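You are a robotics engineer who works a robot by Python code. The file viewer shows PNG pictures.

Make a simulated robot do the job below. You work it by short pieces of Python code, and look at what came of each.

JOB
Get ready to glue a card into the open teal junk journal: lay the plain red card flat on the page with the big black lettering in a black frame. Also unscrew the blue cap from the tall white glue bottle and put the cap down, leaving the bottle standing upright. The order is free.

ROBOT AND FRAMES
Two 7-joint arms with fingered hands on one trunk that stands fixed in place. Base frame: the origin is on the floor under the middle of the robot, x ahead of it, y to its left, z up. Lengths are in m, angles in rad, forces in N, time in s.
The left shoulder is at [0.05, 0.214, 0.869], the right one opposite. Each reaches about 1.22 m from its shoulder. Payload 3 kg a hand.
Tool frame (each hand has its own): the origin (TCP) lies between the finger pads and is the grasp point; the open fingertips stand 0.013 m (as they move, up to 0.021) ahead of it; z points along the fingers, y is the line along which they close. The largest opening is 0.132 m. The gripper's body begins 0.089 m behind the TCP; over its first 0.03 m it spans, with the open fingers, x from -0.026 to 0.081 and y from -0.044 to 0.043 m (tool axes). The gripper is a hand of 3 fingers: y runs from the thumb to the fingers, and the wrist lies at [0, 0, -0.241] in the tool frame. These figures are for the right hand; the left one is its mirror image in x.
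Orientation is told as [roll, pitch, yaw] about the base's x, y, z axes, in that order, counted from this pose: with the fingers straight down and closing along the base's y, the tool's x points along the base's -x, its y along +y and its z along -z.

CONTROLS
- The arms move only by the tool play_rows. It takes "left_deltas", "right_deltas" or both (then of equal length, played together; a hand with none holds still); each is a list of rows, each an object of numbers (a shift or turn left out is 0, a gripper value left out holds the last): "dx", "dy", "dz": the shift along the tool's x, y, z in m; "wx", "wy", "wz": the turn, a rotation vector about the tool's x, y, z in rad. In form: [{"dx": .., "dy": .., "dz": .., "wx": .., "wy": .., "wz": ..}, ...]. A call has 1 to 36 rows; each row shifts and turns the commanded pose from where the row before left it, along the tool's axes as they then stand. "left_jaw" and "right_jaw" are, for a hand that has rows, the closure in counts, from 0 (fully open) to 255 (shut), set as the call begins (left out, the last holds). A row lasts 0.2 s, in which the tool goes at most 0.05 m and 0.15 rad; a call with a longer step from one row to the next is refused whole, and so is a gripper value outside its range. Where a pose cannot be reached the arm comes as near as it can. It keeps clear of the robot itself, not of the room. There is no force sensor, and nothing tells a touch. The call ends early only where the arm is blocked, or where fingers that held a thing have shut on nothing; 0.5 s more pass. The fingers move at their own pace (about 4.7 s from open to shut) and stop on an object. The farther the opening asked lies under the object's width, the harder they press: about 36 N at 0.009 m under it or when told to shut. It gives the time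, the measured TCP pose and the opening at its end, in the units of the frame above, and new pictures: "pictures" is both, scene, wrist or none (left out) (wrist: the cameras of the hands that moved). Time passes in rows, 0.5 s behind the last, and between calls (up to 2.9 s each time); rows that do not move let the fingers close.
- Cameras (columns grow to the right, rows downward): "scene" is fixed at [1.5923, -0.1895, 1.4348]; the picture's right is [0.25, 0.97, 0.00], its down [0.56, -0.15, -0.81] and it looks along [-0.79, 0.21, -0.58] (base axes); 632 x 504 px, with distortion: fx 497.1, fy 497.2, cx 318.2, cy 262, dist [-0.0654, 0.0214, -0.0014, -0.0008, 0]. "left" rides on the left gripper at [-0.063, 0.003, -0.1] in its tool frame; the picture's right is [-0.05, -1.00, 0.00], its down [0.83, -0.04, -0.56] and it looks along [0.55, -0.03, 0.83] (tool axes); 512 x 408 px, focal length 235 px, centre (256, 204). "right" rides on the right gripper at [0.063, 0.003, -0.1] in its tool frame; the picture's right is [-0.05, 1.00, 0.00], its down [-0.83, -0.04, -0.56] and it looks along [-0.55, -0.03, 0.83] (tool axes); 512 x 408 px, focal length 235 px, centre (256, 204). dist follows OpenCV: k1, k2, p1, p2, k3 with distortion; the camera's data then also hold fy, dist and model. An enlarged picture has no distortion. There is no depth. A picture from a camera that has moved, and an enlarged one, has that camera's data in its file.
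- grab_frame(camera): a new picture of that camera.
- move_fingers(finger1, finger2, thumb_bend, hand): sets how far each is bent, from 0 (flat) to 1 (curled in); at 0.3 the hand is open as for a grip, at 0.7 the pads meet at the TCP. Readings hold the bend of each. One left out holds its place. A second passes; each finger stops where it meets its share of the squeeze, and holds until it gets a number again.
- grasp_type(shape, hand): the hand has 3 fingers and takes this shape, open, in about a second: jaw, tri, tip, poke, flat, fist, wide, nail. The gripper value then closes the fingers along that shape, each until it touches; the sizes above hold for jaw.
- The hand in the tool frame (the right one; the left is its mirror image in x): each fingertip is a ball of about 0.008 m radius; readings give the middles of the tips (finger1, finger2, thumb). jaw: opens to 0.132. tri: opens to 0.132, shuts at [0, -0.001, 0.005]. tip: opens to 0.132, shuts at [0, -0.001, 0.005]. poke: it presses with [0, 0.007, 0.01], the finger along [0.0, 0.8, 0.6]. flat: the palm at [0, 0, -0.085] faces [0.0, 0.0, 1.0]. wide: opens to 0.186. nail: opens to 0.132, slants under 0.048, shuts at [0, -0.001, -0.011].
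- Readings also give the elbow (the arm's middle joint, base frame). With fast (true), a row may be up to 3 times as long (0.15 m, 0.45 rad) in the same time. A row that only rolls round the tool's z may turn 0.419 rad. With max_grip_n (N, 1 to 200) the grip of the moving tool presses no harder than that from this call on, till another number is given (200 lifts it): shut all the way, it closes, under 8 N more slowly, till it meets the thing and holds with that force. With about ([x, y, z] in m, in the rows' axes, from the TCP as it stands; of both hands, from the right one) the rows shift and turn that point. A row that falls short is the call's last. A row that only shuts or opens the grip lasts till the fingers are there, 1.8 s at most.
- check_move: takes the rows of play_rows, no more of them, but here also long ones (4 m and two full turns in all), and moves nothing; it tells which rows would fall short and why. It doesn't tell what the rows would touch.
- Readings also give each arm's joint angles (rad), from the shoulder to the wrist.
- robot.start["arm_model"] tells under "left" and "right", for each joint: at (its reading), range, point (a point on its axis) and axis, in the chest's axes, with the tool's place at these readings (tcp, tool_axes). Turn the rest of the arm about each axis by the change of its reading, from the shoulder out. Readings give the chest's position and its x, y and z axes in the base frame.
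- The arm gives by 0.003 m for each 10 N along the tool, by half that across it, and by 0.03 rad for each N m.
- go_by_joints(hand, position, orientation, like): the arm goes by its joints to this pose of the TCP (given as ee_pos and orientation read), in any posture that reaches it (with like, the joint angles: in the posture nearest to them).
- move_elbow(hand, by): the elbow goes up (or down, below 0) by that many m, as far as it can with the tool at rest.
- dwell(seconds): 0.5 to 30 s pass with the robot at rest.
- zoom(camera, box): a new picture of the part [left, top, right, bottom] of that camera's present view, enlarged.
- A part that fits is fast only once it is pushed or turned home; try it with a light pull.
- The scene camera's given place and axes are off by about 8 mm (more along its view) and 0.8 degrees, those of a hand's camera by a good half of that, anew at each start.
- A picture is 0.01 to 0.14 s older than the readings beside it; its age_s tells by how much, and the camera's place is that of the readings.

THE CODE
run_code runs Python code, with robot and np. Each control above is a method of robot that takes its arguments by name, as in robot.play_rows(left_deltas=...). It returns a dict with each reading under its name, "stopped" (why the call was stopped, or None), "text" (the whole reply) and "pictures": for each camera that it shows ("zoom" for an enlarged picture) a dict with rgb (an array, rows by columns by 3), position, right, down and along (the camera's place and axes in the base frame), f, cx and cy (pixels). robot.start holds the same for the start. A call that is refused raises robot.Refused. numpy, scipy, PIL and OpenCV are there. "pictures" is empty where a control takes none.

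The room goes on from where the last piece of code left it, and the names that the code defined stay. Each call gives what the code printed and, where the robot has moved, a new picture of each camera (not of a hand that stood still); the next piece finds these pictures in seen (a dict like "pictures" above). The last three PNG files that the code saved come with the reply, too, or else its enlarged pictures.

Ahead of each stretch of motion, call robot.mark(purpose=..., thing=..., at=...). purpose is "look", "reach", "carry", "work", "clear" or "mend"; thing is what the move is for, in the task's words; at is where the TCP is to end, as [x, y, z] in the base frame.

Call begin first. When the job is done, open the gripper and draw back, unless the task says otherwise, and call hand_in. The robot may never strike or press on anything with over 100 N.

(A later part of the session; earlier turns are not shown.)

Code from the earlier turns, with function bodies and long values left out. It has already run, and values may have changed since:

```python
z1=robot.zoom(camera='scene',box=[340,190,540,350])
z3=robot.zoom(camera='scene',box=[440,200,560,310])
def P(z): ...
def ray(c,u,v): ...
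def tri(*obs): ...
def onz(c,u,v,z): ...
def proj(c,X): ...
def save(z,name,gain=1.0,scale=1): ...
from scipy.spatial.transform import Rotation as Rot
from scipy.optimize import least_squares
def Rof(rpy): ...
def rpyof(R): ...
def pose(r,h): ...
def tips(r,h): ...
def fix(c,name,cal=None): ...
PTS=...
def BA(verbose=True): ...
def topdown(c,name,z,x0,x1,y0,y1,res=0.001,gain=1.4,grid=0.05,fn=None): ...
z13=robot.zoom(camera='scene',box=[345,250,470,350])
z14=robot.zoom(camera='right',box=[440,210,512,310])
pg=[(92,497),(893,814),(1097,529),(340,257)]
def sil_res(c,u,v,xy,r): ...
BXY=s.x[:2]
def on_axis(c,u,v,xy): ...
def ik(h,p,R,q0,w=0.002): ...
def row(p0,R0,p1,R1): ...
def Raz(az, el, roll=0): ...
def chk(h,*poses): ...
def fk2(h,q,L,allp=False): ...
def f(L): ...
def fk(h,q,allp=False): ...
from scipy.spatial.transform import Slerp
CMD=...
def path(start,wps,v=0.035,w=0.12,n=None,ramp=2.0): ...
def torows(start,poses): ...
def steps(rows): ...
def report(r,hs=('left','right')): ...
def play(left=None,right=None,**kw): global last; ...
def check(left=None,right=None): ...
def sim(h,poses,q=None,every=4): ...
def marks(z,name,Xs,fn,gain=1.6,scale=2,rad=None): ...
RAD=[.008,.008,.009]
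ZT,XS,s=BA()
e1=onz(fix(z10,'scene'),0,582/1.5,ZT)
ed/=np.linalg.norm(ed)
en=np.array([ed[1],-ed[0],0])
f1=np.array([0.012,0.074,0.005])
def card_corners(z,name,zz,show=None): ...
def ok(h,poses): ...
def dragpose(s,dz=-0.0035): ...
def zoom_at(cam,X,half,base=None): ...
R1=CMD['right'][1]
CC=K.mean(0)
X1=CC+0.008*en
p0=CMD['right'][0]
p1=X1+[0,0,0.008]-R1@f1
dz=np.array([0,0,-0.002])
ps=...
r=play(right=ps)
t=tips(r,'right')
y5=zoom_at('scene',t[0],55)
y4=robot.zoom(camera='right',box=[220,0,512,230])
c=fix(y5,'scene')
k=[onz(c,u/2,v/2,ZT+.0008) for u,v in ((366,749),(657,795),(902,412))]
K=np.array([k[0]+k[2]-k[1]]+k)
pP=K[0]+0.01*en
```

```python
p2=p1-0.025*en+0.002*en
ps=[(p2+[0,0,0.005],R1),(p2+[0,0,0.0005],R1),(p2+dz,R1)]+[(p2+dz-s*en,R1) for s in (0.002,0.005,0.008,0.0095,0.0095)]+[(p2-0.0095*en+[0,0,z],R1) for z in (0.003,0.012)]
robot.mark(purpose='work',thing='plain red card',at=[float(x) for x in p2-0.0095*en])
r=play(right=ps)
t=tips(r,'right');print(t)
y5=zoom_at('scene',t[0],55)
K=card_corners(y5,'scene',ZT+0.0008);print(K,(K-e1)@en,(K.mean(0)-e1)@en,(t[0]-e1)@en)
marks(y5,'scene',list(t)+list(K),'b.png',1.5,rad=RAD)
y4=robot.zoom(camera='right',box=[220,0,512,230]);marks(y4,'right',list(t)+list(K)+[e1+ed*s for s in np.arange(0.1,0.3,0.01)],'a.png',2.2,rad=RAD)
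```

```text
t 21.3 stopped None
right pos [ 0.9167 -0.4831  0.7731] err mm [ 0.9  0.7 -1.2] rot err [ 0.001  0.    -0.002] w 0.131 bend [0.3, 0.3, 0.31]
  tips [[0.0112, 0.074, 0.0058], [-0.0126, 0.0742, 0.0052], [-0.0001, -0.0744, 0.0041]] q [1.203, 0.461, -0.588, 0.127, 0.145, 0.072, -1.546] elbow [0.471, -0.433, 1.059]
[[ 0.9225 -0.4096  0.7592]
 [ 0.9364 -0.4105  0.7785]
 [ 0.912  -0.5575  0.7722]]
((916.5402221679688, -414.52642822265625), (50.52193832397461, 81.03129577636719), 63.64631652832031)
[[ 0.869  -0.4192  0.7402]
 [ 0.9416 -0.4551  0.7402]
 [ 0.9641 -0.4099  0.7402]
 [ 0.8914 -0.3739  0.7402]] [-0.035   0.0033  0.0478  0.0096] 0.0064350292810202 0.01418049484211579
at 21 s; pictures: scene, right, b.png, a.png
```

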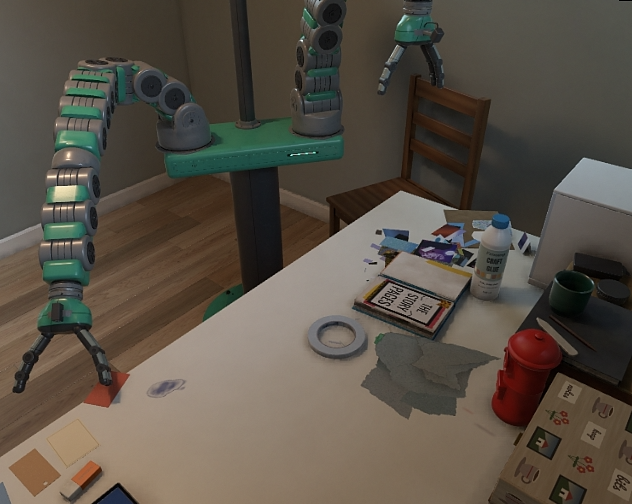

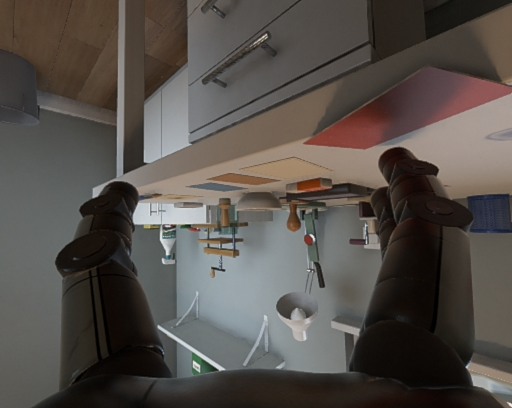

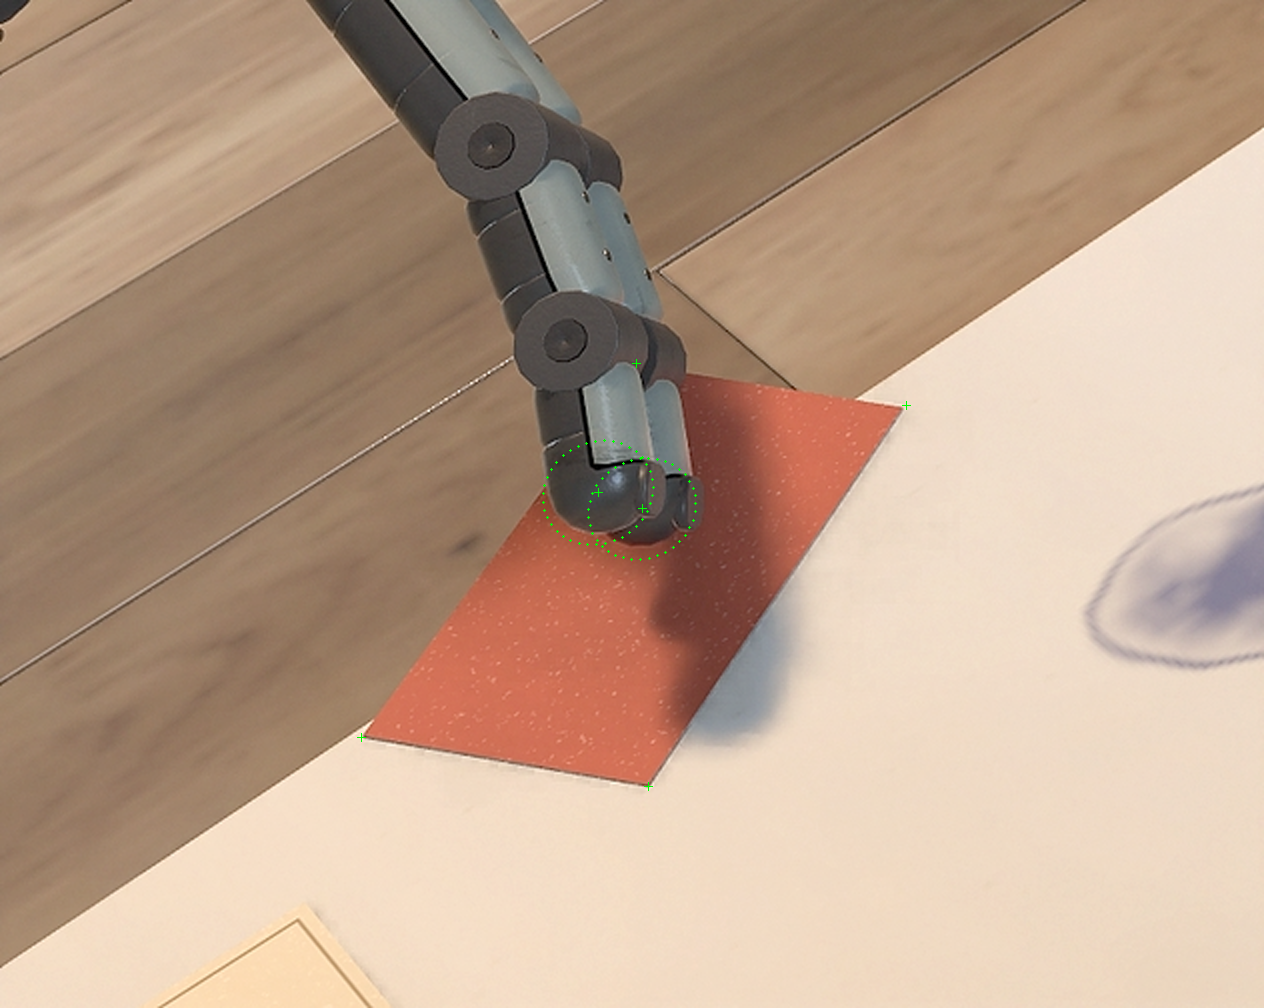

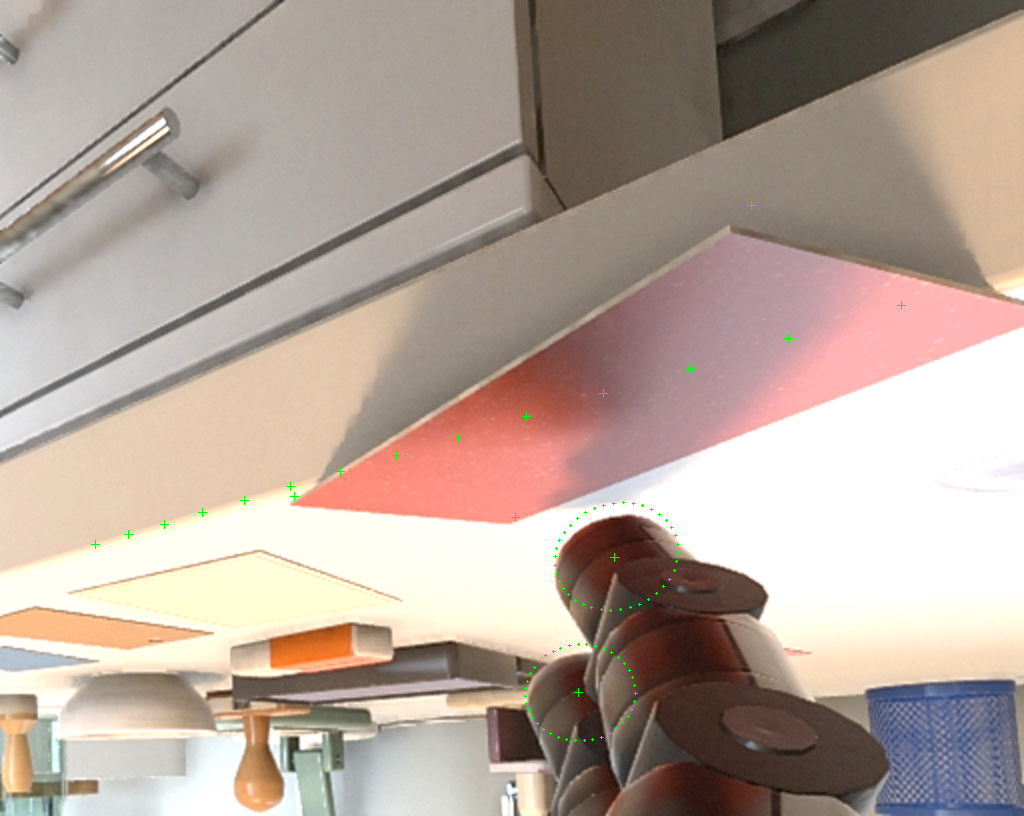

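```python
c=fix(y5,'scene');k=[onz(c,u/2,v/2,ZT+.0008) for u,v in ((363,736),(649,784),(903,409))]
K=np.array([k[0]+k[2]-k[1]]+k);print(K,(K-e1)@en,onz(fix(y4,'right'),731/2,232/2,ZT+.0008))
ua=(K[1]-K[0])/np.linalg.norm(K[1]-K[0]);ub=(K[3]-K[0])/np.linalg.norm(K[3]-K[0])
Rp=Raz(38,2,90)
XG=K[0]+0.0178*ua+0.0125*ub;print('depth',(XG-e1)@en,[((XG+s*0.012*Rp[:,0]-K[0])@ua,(XG+s*0.012*Rp[:,0]-K[0])@ub) for s in (1,-1)])
pP=XG-0.0045*Rp[:,2]+[0,0,0.002]
p0=CMD['right'][0]
W=[(p0-0.045*en+0.012*ed+[0,0,0.004],Raz(7,30,18)),(pP-0.04*Rp[:,2]-0.012*ed+[0,0,0.008],Raz(29,10,68)),(pP-0.025*Rp[:,2],Rp)]
ps=path(CMD['right'],W,v=0.02,w=0.115)
def hand_pts(w):
    h=w/2;k=w/0.132
    L=[]
    for x in (0.012,-0.012): L+=[(x,h+.008,.005,.0095),(x,0.024+0.045*k,-0.008,.009),(x,0.048+0.01*k,-0.04,.011)]
    L+=[(0,-h-.009,.004,.011),(0,-0.025-0.045*k,-0.008,.011),(0,-0.05-0.012*k,-0.04,.013),(0.07,0,-0.108,0.017),(0,0.02,-0.11,0.03),(0,-0.02,-0.11,0.03)]
    return np.array(L)
def d_table(X):
    a=-(X-e1)@en;b=X[:,2]-ZT;return np.where((a>0)&(b>0),np.hypot(a,b),np.maximum(a,b))
def d_card(X):
    a=(X-K[0])@ua;b=(X-K[0])@ub;return np.sqrt((a-np.clip(a,0,.08))**2+(b-np.clip(b,0,.05))**2+(X[:,2]-ZT)**2)
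for i,(p,R) in enumerate(ps):
    H=hand_pts(max(0.035,0.132-0.028*0.2*(i+2)));X=p+H[:,:3]@R.T
    print(i,p,(d_table(X)-H[:,3]).min().round(3),(d_card(X)-H[:,3]).min().round(3))
check(right=ps+[(pP,Rp),(pP+[0,0,0.05],Rp)])
```

```text
[[ 0.8702 -0.4194  0.7402]
 [ 0.9416 -0.4548  0.7402]
 [ 0.9637 -0.4098  0.7402]
 [ 0.8923 -0.3744  0.7402]] [-0.0341  0.0035  0.0476  0.01  ] [ 0.8728 -0.4187  0.7402]
depth -0.01472317364510921 [(np.float64(0.006931943837628129), np.float64(0.017663340087634486)), (np.float64(0.028570586762590004), np.float64(0.007197863487076187))]
0 [ 0.9111 -0.4859  0.775 ] 0.014 0.014
1 [ 0.8964 -0.492   0.7766] 0.023 0.02
2 [ 0.8797 -0.498   0.7779] 0.041 0.029
3 [ 0.872  -0.5001  0.7783] 0.052 0.037
4 [ 0.8699 -0.4985  0.7774] 0.057 0.042
5 [ 0.8682 -0.4946  0.775 ] 0.061 0.044
6 [ 0.8667 -0.4889  0.7717] 0.062 0.045
7 [ 0.8656 -0.482   0.7677] 0.061 0.044
8 [ 0.8647 -0.4745  0.7633] 0.06 0.042
9 [ 0.8641 -0.4669  0.7591] 0.058 0.039
10 [ 0.8637 -0.4598  0.7552] 0.055 0.036
11 [ 0.8636 -0.4537  0.752 ] 0.053 0.034
12 [ 0.8639 -0.4486  0.7495] 0.047 0.031
13 [ 0.865  -0.4436  0.7473] 0.041 0.026
14 [ 0.8665 -0.4389  0.7452] 0.035 0.02
15 [ 0.8679 -0.4354  0.7437] 0.031 0.016
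16 [ 0.8684 -0.4342  0.7433] 0.03 0.014
[(19, np.float64(0.05), np.float64(0.113))]
every row is in reach
right fingertips at the last pose, as now bent (base frame): [[0.887, -0.404, 0.866], [0.902, -0.423, 0.866], [0.89, -0.418, 0.717]]
at 21 s; pictures: scene
```

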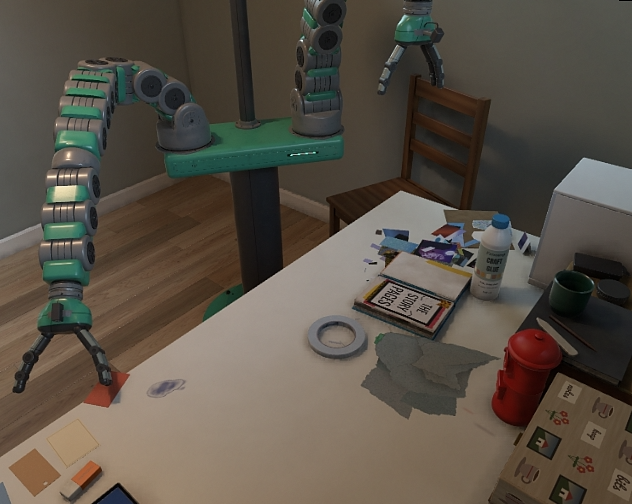

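```python
robot.mark(purpose='reach',thing='plain red card',at=[float(x) for x in pP])
r=play(right=ps,right_jaw=190)
t=tips(r,'right');print(t)
y5=zoom_at('scene',XG,55);marks(y5,'scene',list(t)+list(K)+[XG],'b.png',1.5,rad=RAD)
y4=robot.zoom(camera='right',box=[130,100,380,340]);marks(y4,'right',list(t)+list(K)+[XG]+[e1+ed*s for s in np.arange(0.1,0.3,0.01)],'a.png',2.2,rad=RAD)
```

```text
t 26.0 stopped None
right pos [ 0.8692 -0.4337  0.7436] err mm [0.8 0.5 0.3] rot err [ 0.001  0.004 -0.001] w 0.0327 bend [0.6, 0.6, 0.6]
  tips [[0.0117, 0.0247, 0.0046], [-0.0123, 0.0239, 0.0058], [0.0003, -0.0261, 0.0036]] q [0.976, 0.59, -0.216, 0.131, 1.719, 0.408, -2.313] elbow [0.4502, -0.5562, 0.9046]
[[ 0.8664 -0.4211  0.7681]
 [ 0.8821 -0.4393  0.7672]
 [ 0.871  -0.4318  0.7174]]
at 26 s; pictures: scene, right, b.png, a.png
```

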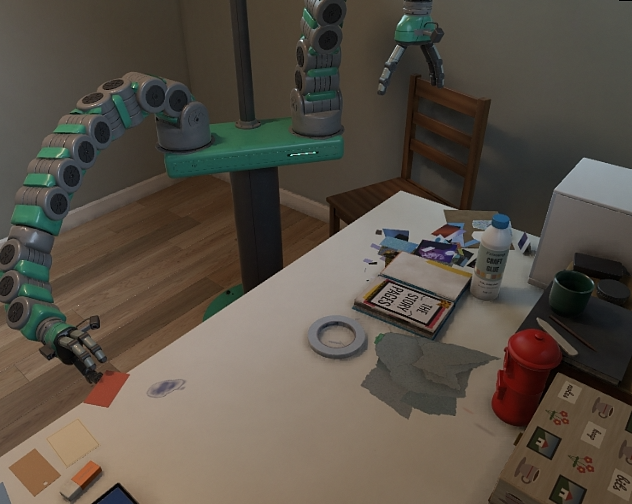

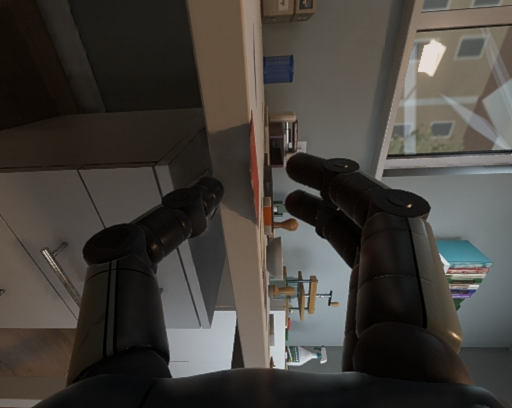

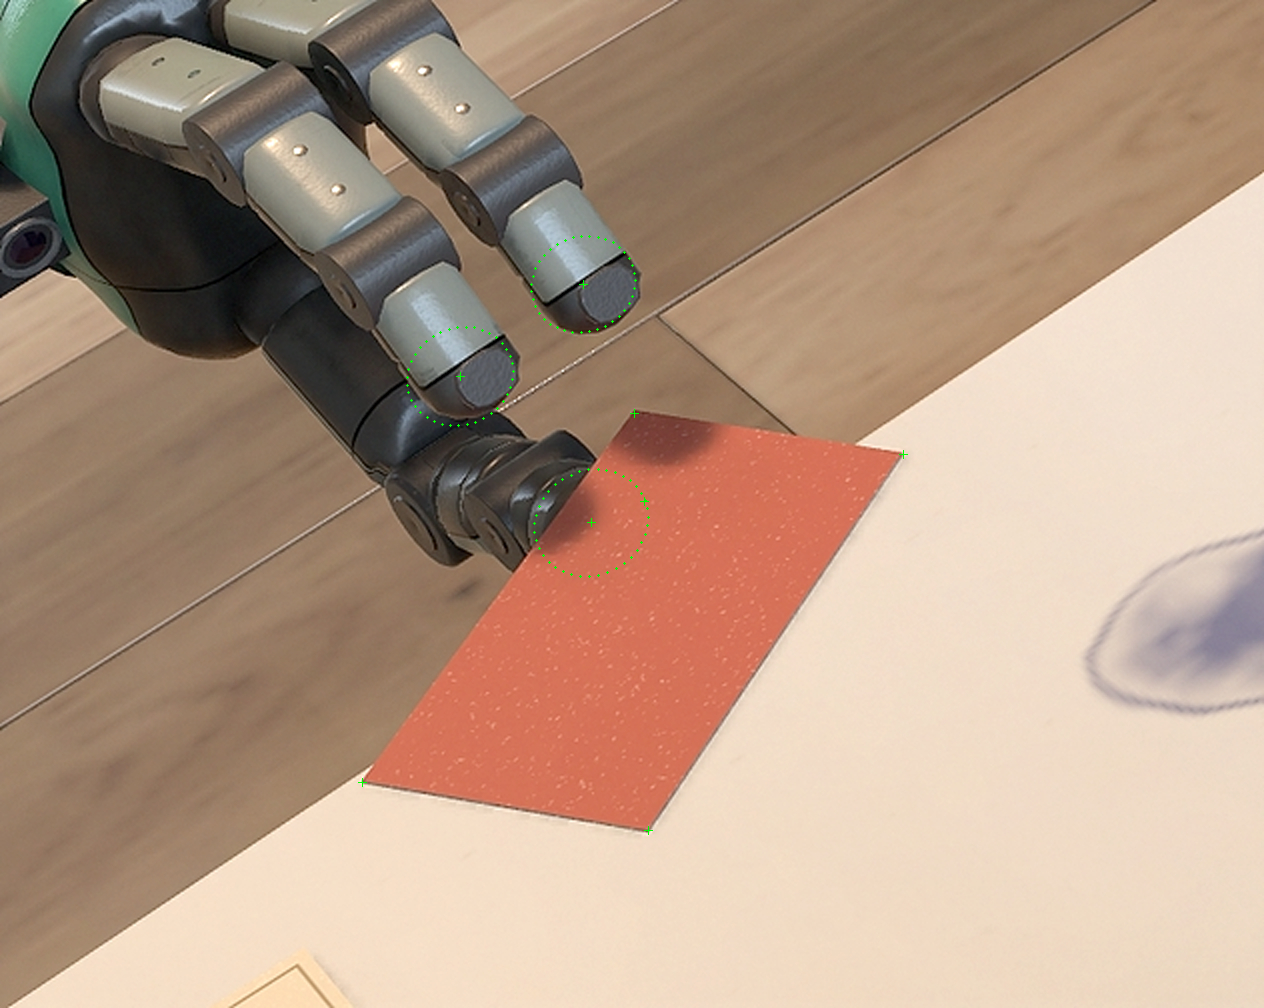

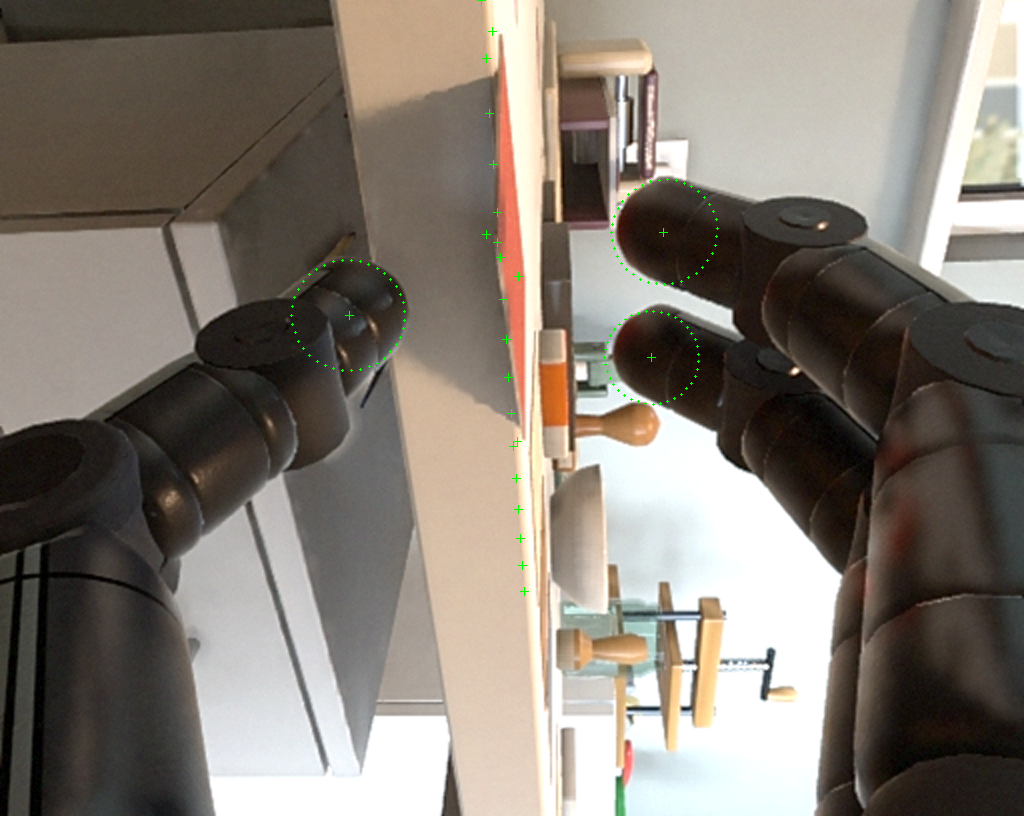

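```python
Rp=Raz(38,1,90)
pP=XG-0.0045*Rp[:,2];pP[2]=0.7432
ps=path(CMD['right'],[(pP,Rp)],v=0.01,ramp=1.5)
r=play(right=ps,right_jaw=215)
print(tips(r,'right'),(tips(r,'right')-e1)@en)
r=play(right=[(pP,Rp)],right_jaw=255,max_grip_n=6)
t=tips(r,'right');print(t)
y5=zoom_at('scene',XG,55);marks(y5,'scene',list(t)+list(K)+[XG],'b.png',1.5,rad=RAD)
y4=robot.zoom(camera='right',box=[170,80,350,270]);marks(y4,'right',list(t)+list(K),'a.png',2.2,rad=RAD)
```

```text
t 27.3 stopped None
right pos [ 0.8883 -0.4182  0.7434] err mm [0.2 0.6 0.2] rot err [0.004 0.001 0.002] w 0.0198 bend [0.64, 0.64, 0.64]
  tips [[0.0111, 0.0188, 0.0047], [-0.012, 0.0181, 0.0051], [-0.0001, -0.0194, 0.0043]] q [0.878, 0.597, -0.173, 0.122, 1.744, 0.412, -2.302] elbow [0.4672, -0.5398, 0.8951]
[[ 0.8854 -0.4064  0.7622]
 [ 0.9    -0.4244  0.7614]
 [ 0.8915 -0.4158  0.7239]] [-0.0142 -0.0128 -0.0147]
t 28.6 stopped None
right pos [ 0.8884 -0.418   0.7435] err mm [0.3 0.8 0.3] rot err [ 0.004  0.003 -0.   ] w 0.0 bend [0.7, 0.7, 0.7]
  tips [[0.0117, 0.0081, 0.0054], [-0.0117, 0.0066, 0.0053], [-0.0003, -0.007, 0.0038]] q [0.88, 0.597, -0.173, 0.122, 1.745, 0.412, -2.304] elbow [0.4672, -0.5398, 0.8951]
[[ 0.8856 -0.4054  0.7516]
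 [ 0.8999 -0.4239  0.7499]
 [ 0.8915 -0.4159  0.7364]]
at 29 s; pictures: scene, right, b.png, a.png
```

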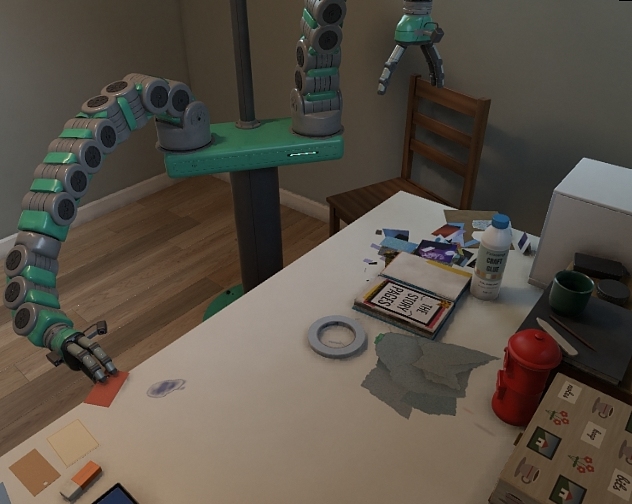

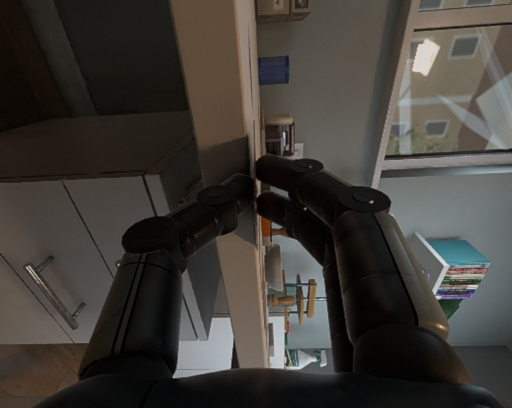

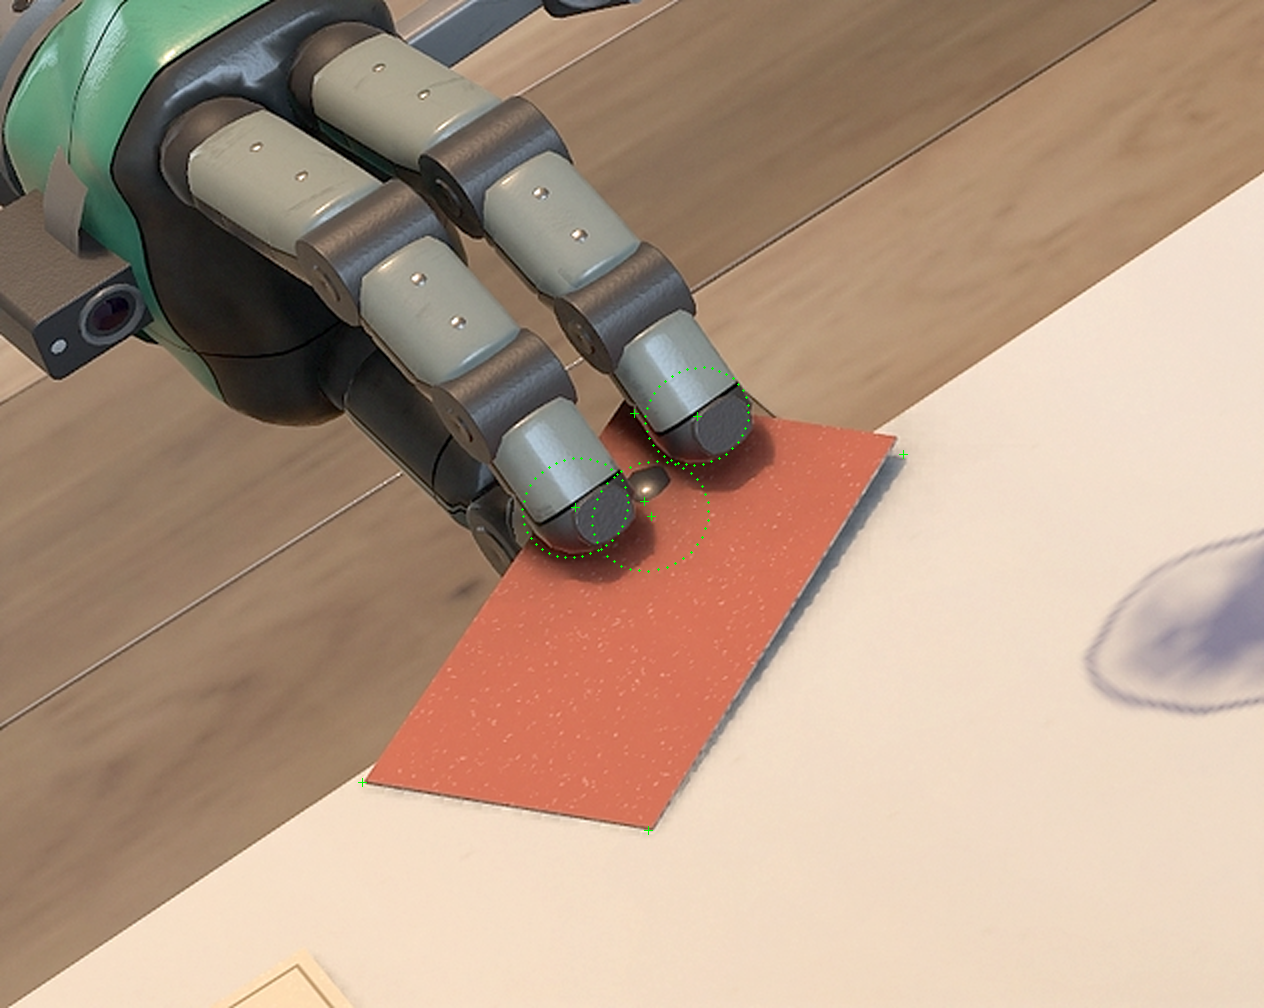

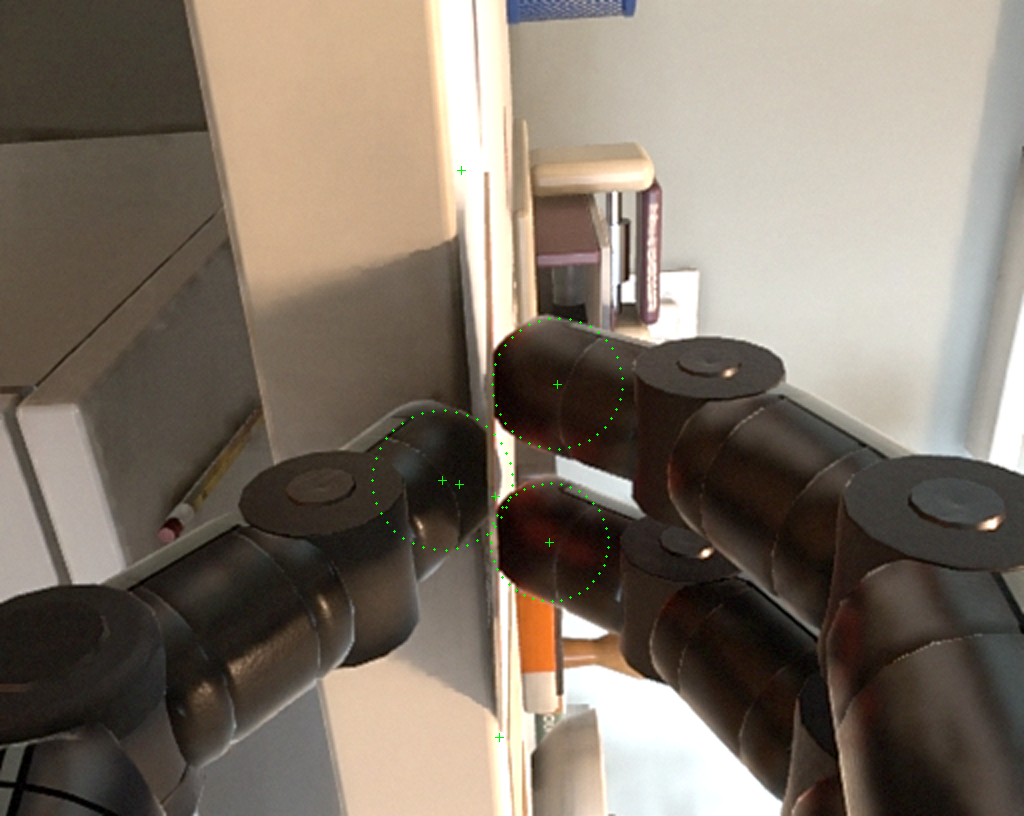

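```python
c13=fix(z13,'scene')
PG=np.array([onz(c13,u/2,v/2,ZT+h) for (u,v),h in zip(pg,(0.024,0.024,0.019,0.019))]);PC=PG.mean(0);print(PG,PC)
pb=PG[1]+PG[2]-PG[0]-PG[3];pb[2]=0;pb/=np.linalg.norm(pb);pa=np.array([pb[1],-pb[0],0]);print(np.degrees(np.arctan2(pb[1],pb[0])))
KT=(K+[0,0,0.003]-pP)@Rp;print(KT)   # card corners, tool frame
def card_axes(Kx):
    a=Kx[1]+Kx[2]-Kx[0]-Kx[3];a/=np.linalg.norm(a);b=Kx[2]+Kx[3]-Kx[0]-Kx[1];b-=a*(a@b);b/=np.linalg.norm(b);return np.array([a,b,np.cross(a,b)]).T
def laypose(tilt,h=0.0,back=0.0):
    t=np.radians(tilt);n=np.cross(pa,pb);b=np.cos(t)*pb-np.sin(t)*n
    R=np.array([pa,b,np.cross(pa,b)]).T@card_axes(KT).T
    return (PC+(0.025-back)*pb+[0,0,h]-R@(KT[2]+KT[3])/2,R)
pL,Rl=laypose(50);print(pL,Rl[:,2])
def mixR(Ra,Rb,k): return Slerp([0,1],Rot.from_matrix([Ra,Rb]))(k).as_matrix()
W=[(pP+[0,0,0.03]-0.003*en,Rp,0.015),(pP+[-0.015,0.03,0.11],mixR(Rp,Rl,0.25),0.03),(np.array([0.85,-0.12,0.885]),mixR(Rp,Rl,0.7)),(pL+[0,-0.05,0.075],mixR(Rp,Rl,0.97)),(pL+[0,0,0.035],Rl,0.025)]
ps=path(CMD['right'],W,v=0.04)
check(right=ps+[(pL,Rl)])
for i,(p,R) in enumerate(ps):
    H=hand_pts(0);X=p+H[:,:3]@R.T
    print(i,p,(d_table(X)-H[:,3]).min().round(3),d_table(p+KT@R.T).min().round(3))
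```

```text
[[0.8186 0.0937 0.7634]
 [0.9557 0.2155 0.7634]
 [0.8808 0.3004 0.7584]
 [0.7448 0.1789 0.7584]] [0.85   0.1971 0.7609]
41.69868051405794
[[ 0.0106 -0.0002 -0.0144]
 [-0.0613  0.0004  0.02  ]
 [-0.0394  0.0012  0.0651]
 [ 0.0324  0.0006  0.0306]]
[0.8327 0.2137 0.7928] [ 0.7104  0.0537 -0.7018]
[(25, np.float64(0.0462), np.float64(0.098))]
every row is in reach
right fingertips at the last pose, as now bent (base frame): [[0.837, 0.228, 0.79], [0.845, 0.207, 0.798], [0.832, 0.21, 0.785]]
0 [ 0.8881 -0.4194  0.7457] 0.005 0.006
1 [ 0.8874 -0.4203  0.7554] 0.007 0.016
2 [ 0.8858 -0.4206  0.7719] 0.019 0.033
3 [ 0.8827 -0.4163  0.7982] 0.035 0.057
4 [ 0.8779 -0.4047  0.831 ] 0.064 0.085
5 [ 0.8733 -0.3896  0.8527] 0.084 0.102
6 [ 0.8696 -0.3686  0.8609] 0.09 0.108
7 [ 0.866  -0.3372  0.868 ] 0.092 0.112
8 [ 0.8625 -0.2981  0.8739] 0.095 0.115
9 [ 0.8592 -0.2542  0.8786] 0.099 0.118
10 [ 0.856  -0.2083  0.8821] 0.106 0.119
11 [ 0.853  -0.1631  0.8842] 0.111 0.12
12 [ 0.8501 -0.1215  0.885 ] 0.114 0.119
13 [ 0.8472 -0.0813  0.8847] 0.116 0.118
14 [ 0.8441 -0.0386  0.8837] 0.117 0.116
15 [0.8409 0.0049 0.8821] 0.118 0.113
16 [0.838  0.0476 0.8799] 0.117 0.11
17 [0.8356 0.0879 0.877 ] 0.115 0.107
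18 [0.8338 0.124  0.8735] 0.112 0.103
19 [0.8328 0.1544 0.8695] 0.108 0.099
20 [0.8327 0.1783 0.8625] 0.101 0.091
21 [0.8327 0.198  0.8468] 0.086 0.076
22 [0.8327 0.2102 0.8325] 0.072 0.061
23 [0.8327 0.2137 0.8278] 0.067 0.056
at 29 s; pictures: scene
```

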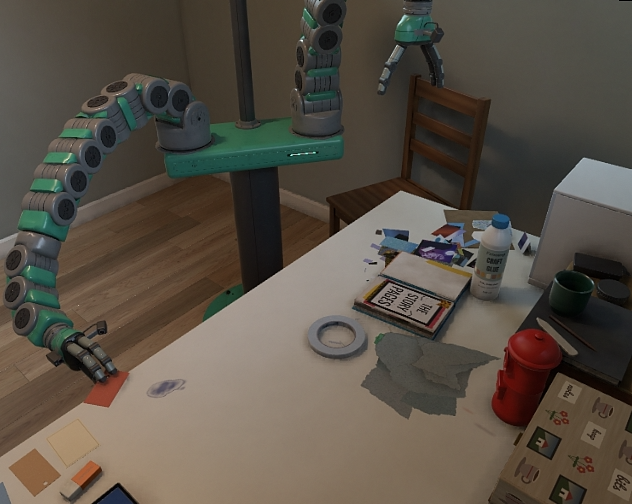

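```python
LS=np.array([0.05,0.2137]);rad=np.r_[(BXY-LS)/np.linalg.norm(BXY-LS),0];print(rad,np.linalg.norm(BXY-LS))
for z in (0.945,0.975):
    for back in (0.04,0.06,0.08,0.10,0.12):
        p=np.r_[BXY,z]-back*rad;q,e,e2=ik('left',p,Rof([0,0,-1.3]),[0.2,0.4,0,0,0,0.6,0]);print(z,back,q.round(2),round(e,4))
for tilt in (8,10,12,15):
    T=Rot.from_rotvec(np.radians(tilt)*np.cross(rad,[0,0,1])).as_matrix();p=np.r_[BXY,ZT+0.015]+T@[0,0,0.193]
    q,e,e2=ik('left',p,T@Rof([0,0,-1.3]),[0.2,0.4,0,0,0,0.6,0]);print('tilt',tilt,p,q.round(2),round(e,4))
for p in ([0.66,0.40,1.11],[0.70,0.38,1.06],[0.74,0.37,1.02]): print(p,ik('left',np.array(p),Rof([0,0,-1.3]),[0.2,0.4,0,0,0,0.6,0]))
def ease(n,ramp=2.0):
    k=np.arange(n)+0.5;sp=np.minimum(1,np.minimum(k,n-k)/ramp);return np.cumsum(sp)/sp.sum()
ps=path(CMD['right'],W,v=0.04,n=25)
pl0=CMD['left'][0];pl1=np.array([0.64,0.40,1.11]);yaw0=rpyof(CMD['left'][1])[2]
pl=[(pl0+(pl1-pl0)*k,Rof([0,0,yaw0+(-3.14-yaw0)*k])) for k in ease(25)]
check(left=pl,right=ps)
```

```text
[0.9746 0.2238 0.    ] 0.818626825334796
0.945 0.04 [ 0.23  0.45  0.   -0.06 -0.    0.68  0.04] 0.0017
0.945 0.06 [ 0.21  0.39  0.01  0.03 -0.01  0.61  0.04] 0.0
0.945 0.08 [ 0.21  0.35  0.01  0.09 -0.01  0.57  0.04] 0.0
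0.945 0.1 [ 0.21  0.32  0.01  0.14 -0.01  0.53  0.04] 0.0
0.945 0.12 [ 0.21  0.3   0.01  0.18 -0.01  0.51  0.04] 0.0
0.975 0.04 [ 0.23  0.43  0.   -0.06 -0.    0.68  0.05] 0.0067
0.975 0.06 [ 0.21  0.41  0.01 -0.01 -0.01  0.66  0.04] 0.0
0.975 0.08 [ 0.21  0.36  0.01  0.06 -0.01  0.6   0.04] 0.0
0.975 0.1 [ 0.21  0.32  0.01  0.12 -0.01  0.57  0.04] 0.0
0.975 0.12 [ 0.21  0.3   0.01  0.16 -0.01  0.54  0.04] 0.0
tilt 8 [0.8217 0.3909 0.9456] [ 0.21  0.38  0.01  0.07 -0.01  0.54  0.04] 0.0
tilt 10 [0.8152 0.3894 0.9445] [ 0.2   0.35  0.01  0.12 -0.01  0.49  0.04] 0.0
tilt 12 [0.8087 0.388  0.9432] [ 0.21  0.32  0.01  0.16 -0.01  0.44  0.04] 0.0
tilt 15 [0.7992 0.3858 0.9409] [ 0.21  0.29  0.01  0.21 -0.01  0.39  0.05] 0.0
[0.66, 0.4, 1.11] (array([ 0.2553,  0.2347,  0.0236,  0.1388, -0.0378,  0.6272, -0.0267]), np.float64(2.6399840659599793e-05), np.float64(7.964430119468646e-05))
[0.7, 0.38, 1.06] (array([ 0.2267,  0.2672,  0.0144,  0.1338, -0.0206,  0.6015,  0.0186]), np.float64(2.6188621369814184e-05), np.float64(8.371240085317535e-05))
[0.74, 0.37, 1.02] (array([ 0.2079,  0.313 ,  0.0091,  0.0977, -0.0111,  0.604 ,  0.0455]), np.float64(2.1632723222785115e-05), np.float64(6.958424271270631e-05))
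[(25, np.float64(0.0057), np.float64(0.144)), (25, np.float64(0.0441), np.float64(0.096))]
every row is in reach
left fingertips at the last pose, as now bent (base frame): [[0.628, 0.326, 1.106], [0.652, 0.326, 1.106], [0.64, 0.475, 1.107]]
right fingertips at the last pose, as now bent (base frame): [[0.837, 0.228, 0.825], [0.845, 0.207, 0.833], [0.832, 0.21, 0.82]]
at 29 s; pictures: scene
```

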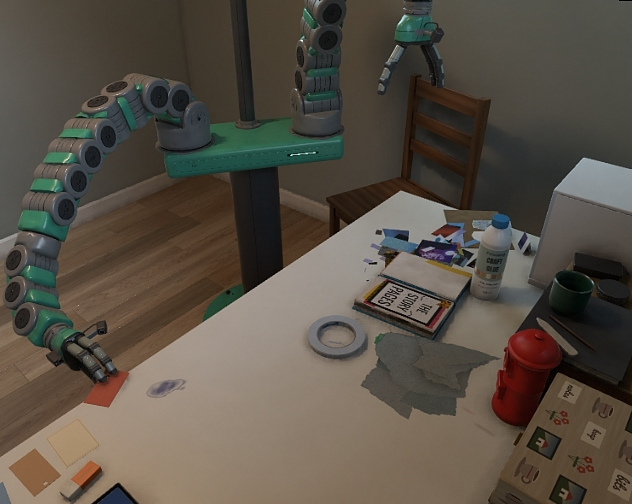

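```python
robot.mark(purpose='carry',thing='plain red card',at=[float(x) for x in pL])
r=play(left=pl,right=ps,left_jaw=120)
t=tips(r,'right');print(t)
w1=zoom_at('scene',PC+[0,0,0.03],62);p,R=pose(r,'right');KW=p+KT@R.T
marks(w1,'scene',list(t)+list(KW)+list(PG),'b.png',2.0,rad=RAD)
w2=robot.zoom(camera='right',box=[0,0,400,320]);marks(w2,'right',list(t)+list(KW)+list(PG),'a.png',2.2,rad=RAD)
w3=robot.zoom(camera='left',box=[196,150,356,300]);marks(w3,'left',[np.r_[BXY,z] for z in (ZT,0.936)],'c.png',1.8)
```

```text
t 34.1 stopped None
left pos [0.6399 0.4002 1.1112] err mm [-0.1  0.2  1.2] rot err [-0.003 -0.001  0.003] w 0.0697 bend [0.49, 0.49, 0.49]
  tips [[-0.0113, 0.0428, 0.0049], [0.0119, 0.0433, 0.004], [0.0002, -0.044, 0.004]] q [-0.087, 0.208, 0.222, 0.143, -0.372, 0.625, -1.868] elbow [0.4003, 0.3255, 1.3962]
right pos [0.8319 0.2158 0.8265] err mm [-0.8  2.1 -1.3] rot err [ 0.002 -0.    -0.001] w 0.0 bend [0.7, 0.71, 0.7]
  tips [[0.0118, 0.0074, 0.0049], [-0.0114, 0.0066, 0.0043], [-0.0003, -0.007, 0.0038]] q [-0.62, 0.372, -0.014, 0.253, 2.21, -0.161, -2.321] elbow [0.4558, 0.0864, 1.1656]
[[0.8351 0.23   0.8238]
 [0.8433 0.2096 0.8314]
 [0.8306 0.2122 0.8195]]
at 34 s; pictures: scene, right, left, b.png, a.png, c.png
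```

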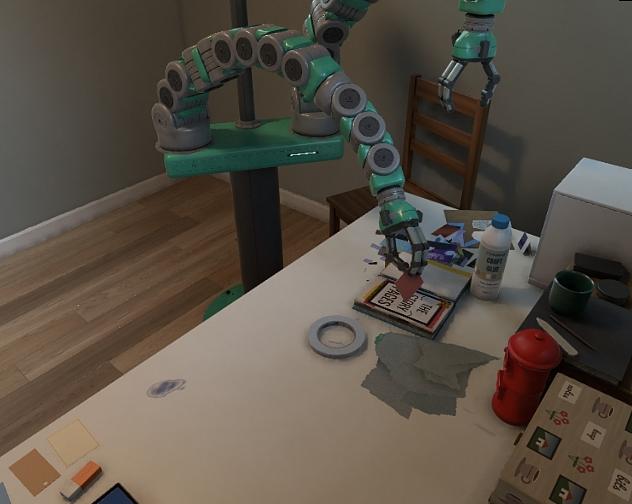

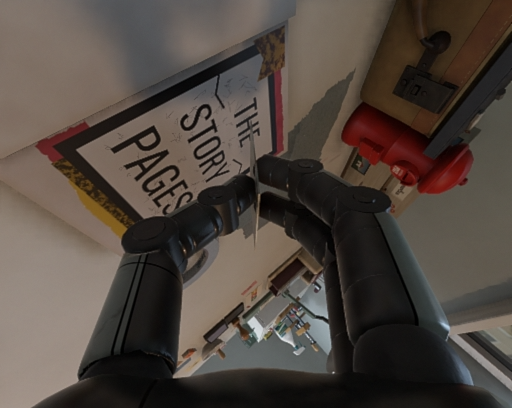

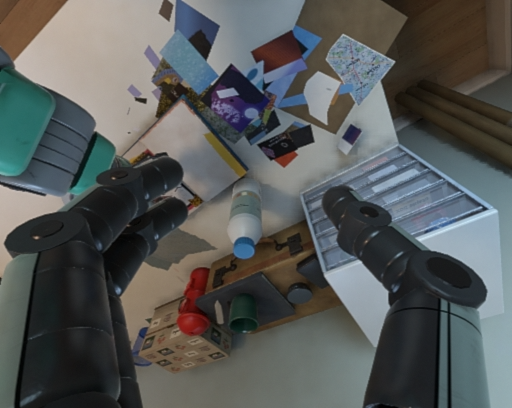

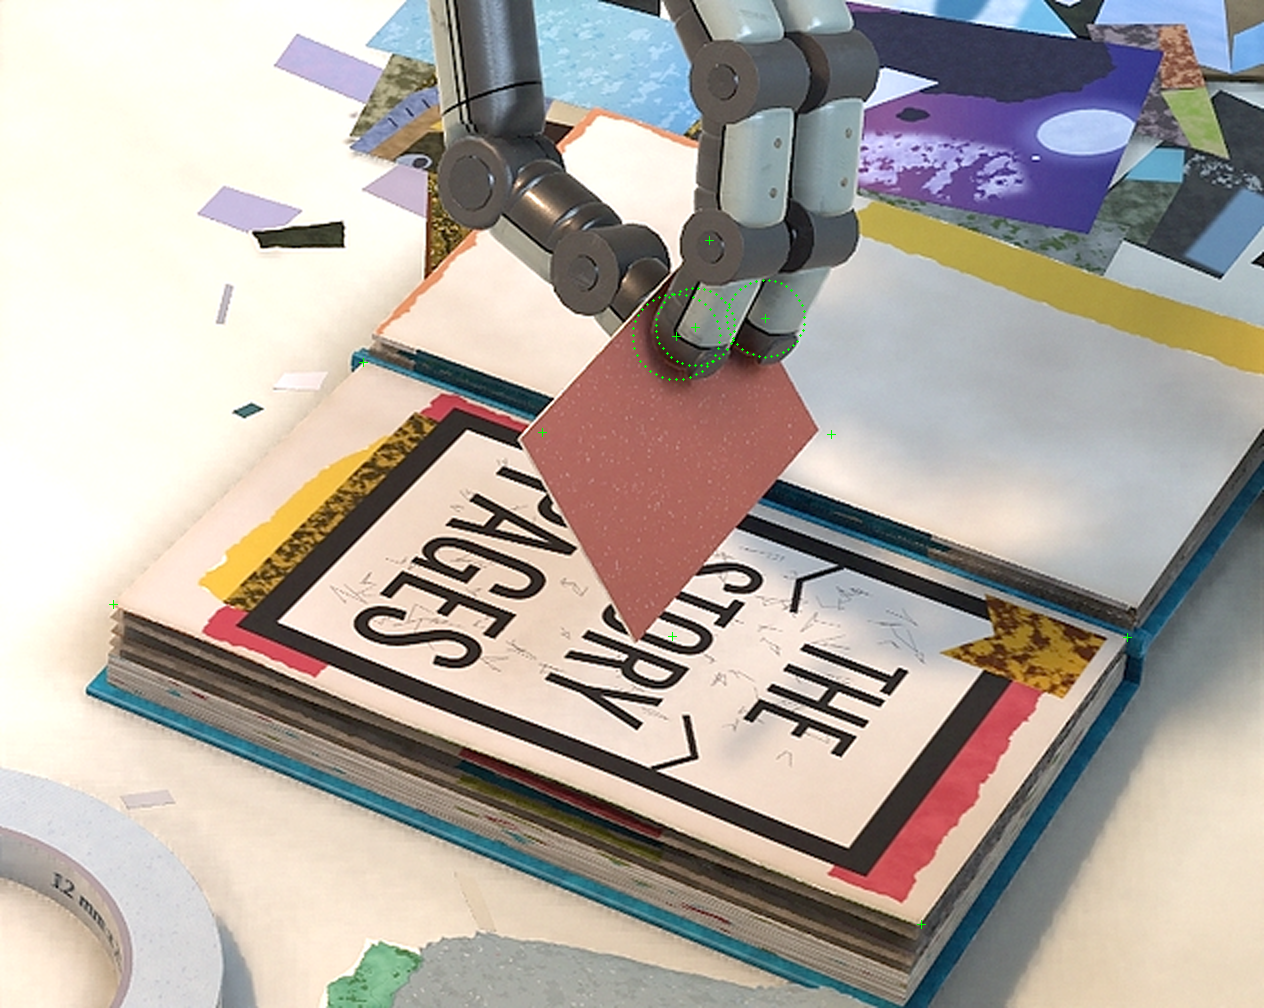

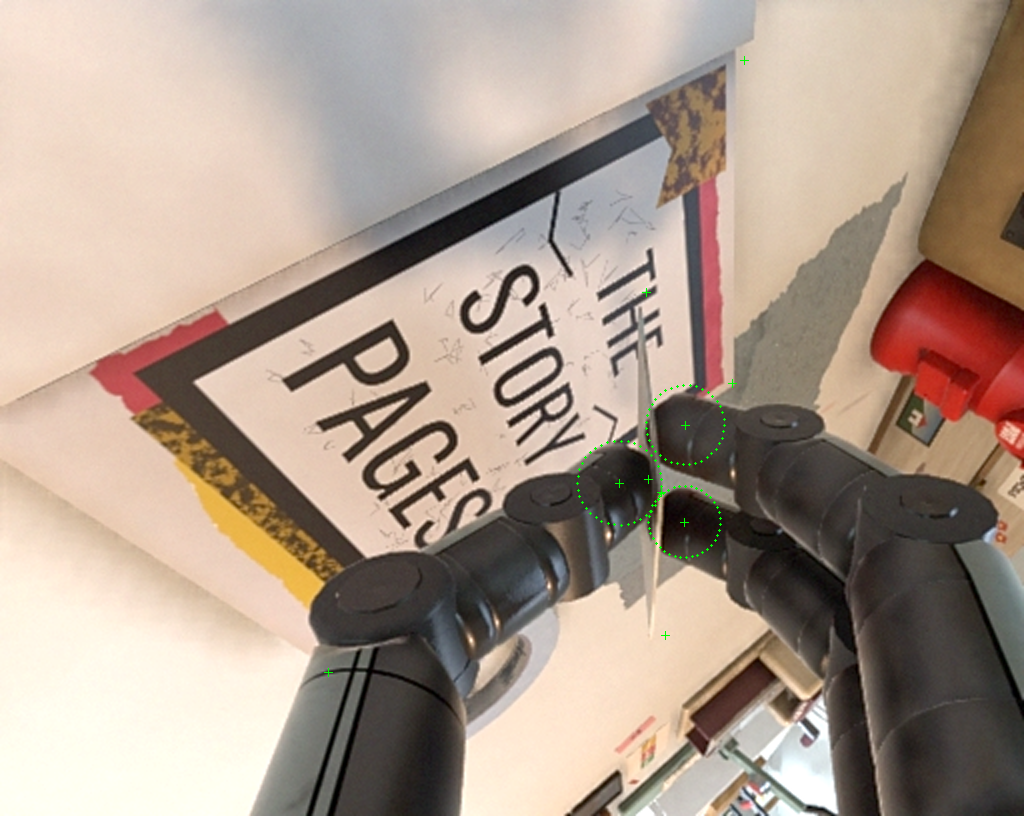

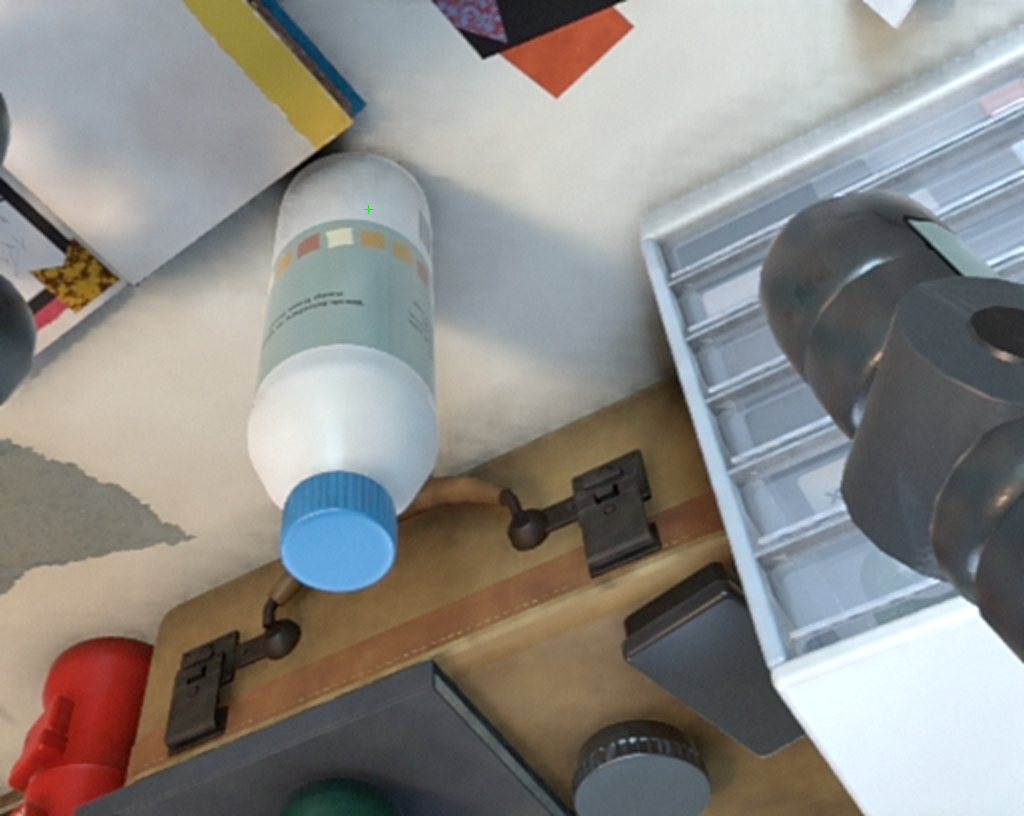

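```python
n0=len(PTS)
pp=[((444,323),(193,381)),((1078,530),(726,64)),((914,548),(658,206)),((427,303),(133,372)),((510,324),(229,326)),((880,562),(653,249)),((471,366),(283,379)),((678,652),(619,420))]
for a,b in pp: PTS.append((None,[('scene',z13,a[0]/2,a[1]/2),('right',w2,b[0]/2,b[1]/2)]))
PTS[n0+1][1].append(('left',w3,119/2,280/2));PTS[n0+2][1].append(('left',w3,30/2,273/2))
PTS.append((None,[('scene',z1,415,263),('right',z14,867/2,95/2),('left',w3,354/2,122/2)]))
PTS.append((None,[('scene',z3,318,83),('left',w3,338/2,549/2)]))
PTS.append((0.0005,[('right',w2,907/2,173/2),('left',w3,193/2,538/2)]))
ZT,XS,s=BA();print(XS[n0:])
for h,obs in PTS[n0:]: print(tri(*[(fix(c,n),u,v) for n,c,u,v in obs]))
cS=fix(w1,'scene');cR=fix(w2,'right')
ob=[(cS,1,519,440),(cS,2,637,641),(cS,3,818,429),(cR,3,640,306),(cR,1,651,637)]
def KTof(x): 
    o=np.array([0,0,0.0045]);return (KT-o)@Rot.from_rotvec(x[3:]).as_matrix().T+o+x[:3]
def f(x):
    Kw=p+KTof(x)@R.T;res=[]
    for c,i,u,v in ob:
        X=Kw[i]+(x[6:9] if False else 0);res+=list((proj(c,X)-[u/2,v/2])/c['f']*np.linalg.norm(X-c['position'])/0.001)
    return np.r_[res,x[:3]/0.002,x[3:]/0.1]
s=least_squares(f,np.zeros(6),x_scale=0.01);print(s.x,s.fun.round(1));KT2=KTof(s.x);print(KT2);print(p+KT2@R.T)
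```

```text
zt 0.7400292294742874 +- 0.00045453660108648984 rms 0.48671507975716516 max 1.9836249900817637
{'scene': array([ 0.0017,  0.0016, -0.015 ,  0.0125, -0.0019,  0.0089]), 'right': array([-0.0002,  0.0026, -0.0079,  0.0063,  0.0004,  0.0046]), 'left': array([ 0.0017, -0.0004,  0.0028,  0.0019,  0.0058, -0.003 ])}
[[0.7742 0.1926 0.7577]
 [0.8779 0.2967 0.7564]
 [0.8755 0.2597 0.7577]
 [0.7652 0.1926 0.7566]
 [0.7787 0.206  0.7583]
 [0.8796 0.2493 0.7594]
 [0.7903 0.1936 0.7568]
 [0.8986 0.1937 0.763 ]
 [0.7971 0.3923 0.7589]
 [0.8493 0.395  0.9364]
 [1.0412 0.3214 0.7406]]
(array([0.7742, 0.1925, 0.7577]), [0.0002, 0.0002])
(array([0.8779, 0.2967, 0.7563]), [0.0004, 0.0001, 0.0003])
(array([0.8755, 0.2597, 0.7577]), [0.0001, 0.0001, 0.0001])
(array([0.7651, 0.1925, 0.7566]), [0.0006, 0.0006])
(array([0.7788, 0.206 , 0.7583]), [0.0005, 0.0005])
(array([0.8796, 0.2493, 0.7594]), [0.0002, 0.0002])
(array([0.7902, 0.1935, 0.7567]), [0.0009, 0.0009])
(array([0.8986, 0.1936, 0.763 ]), [0.0006, 0.0006])
(array([0.7971, 0.3922, 0.7586]), [0.0003, 0.0003, 0.0001])
(array([0.8493, 0.395 , 0.9364]), [0.0002, 0.0002])
(array([1.0403, 0.3212, 0.7413]), [0.0003, 0.0003])
[-0.003  -0.0003 -0.0008  0.0975  0.021   0.0403] [ 0.1 -0.1  0.3  0.4  0.1  0.1 -0.1 -0.9 -0.1  0.8 -1.5 -0.1 -0.4  1.   0.2  0.4]
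[[ 0.0071  0.0018 -0.0154]
 [-0.0639 -0.0039  0.0203]
 [-0.041  -0.0066  0.0648]
 [ 0.03   -0.0009  0.0291]]
[[0.8192 0.222  0.8361]
 [0.8691 0.16   0.8308]
 [0.8902 0.1807 0.7904]
 [0.8403 0.2427 0.7956]]
at 34 s; pictures: none, as the robot has not moved
```

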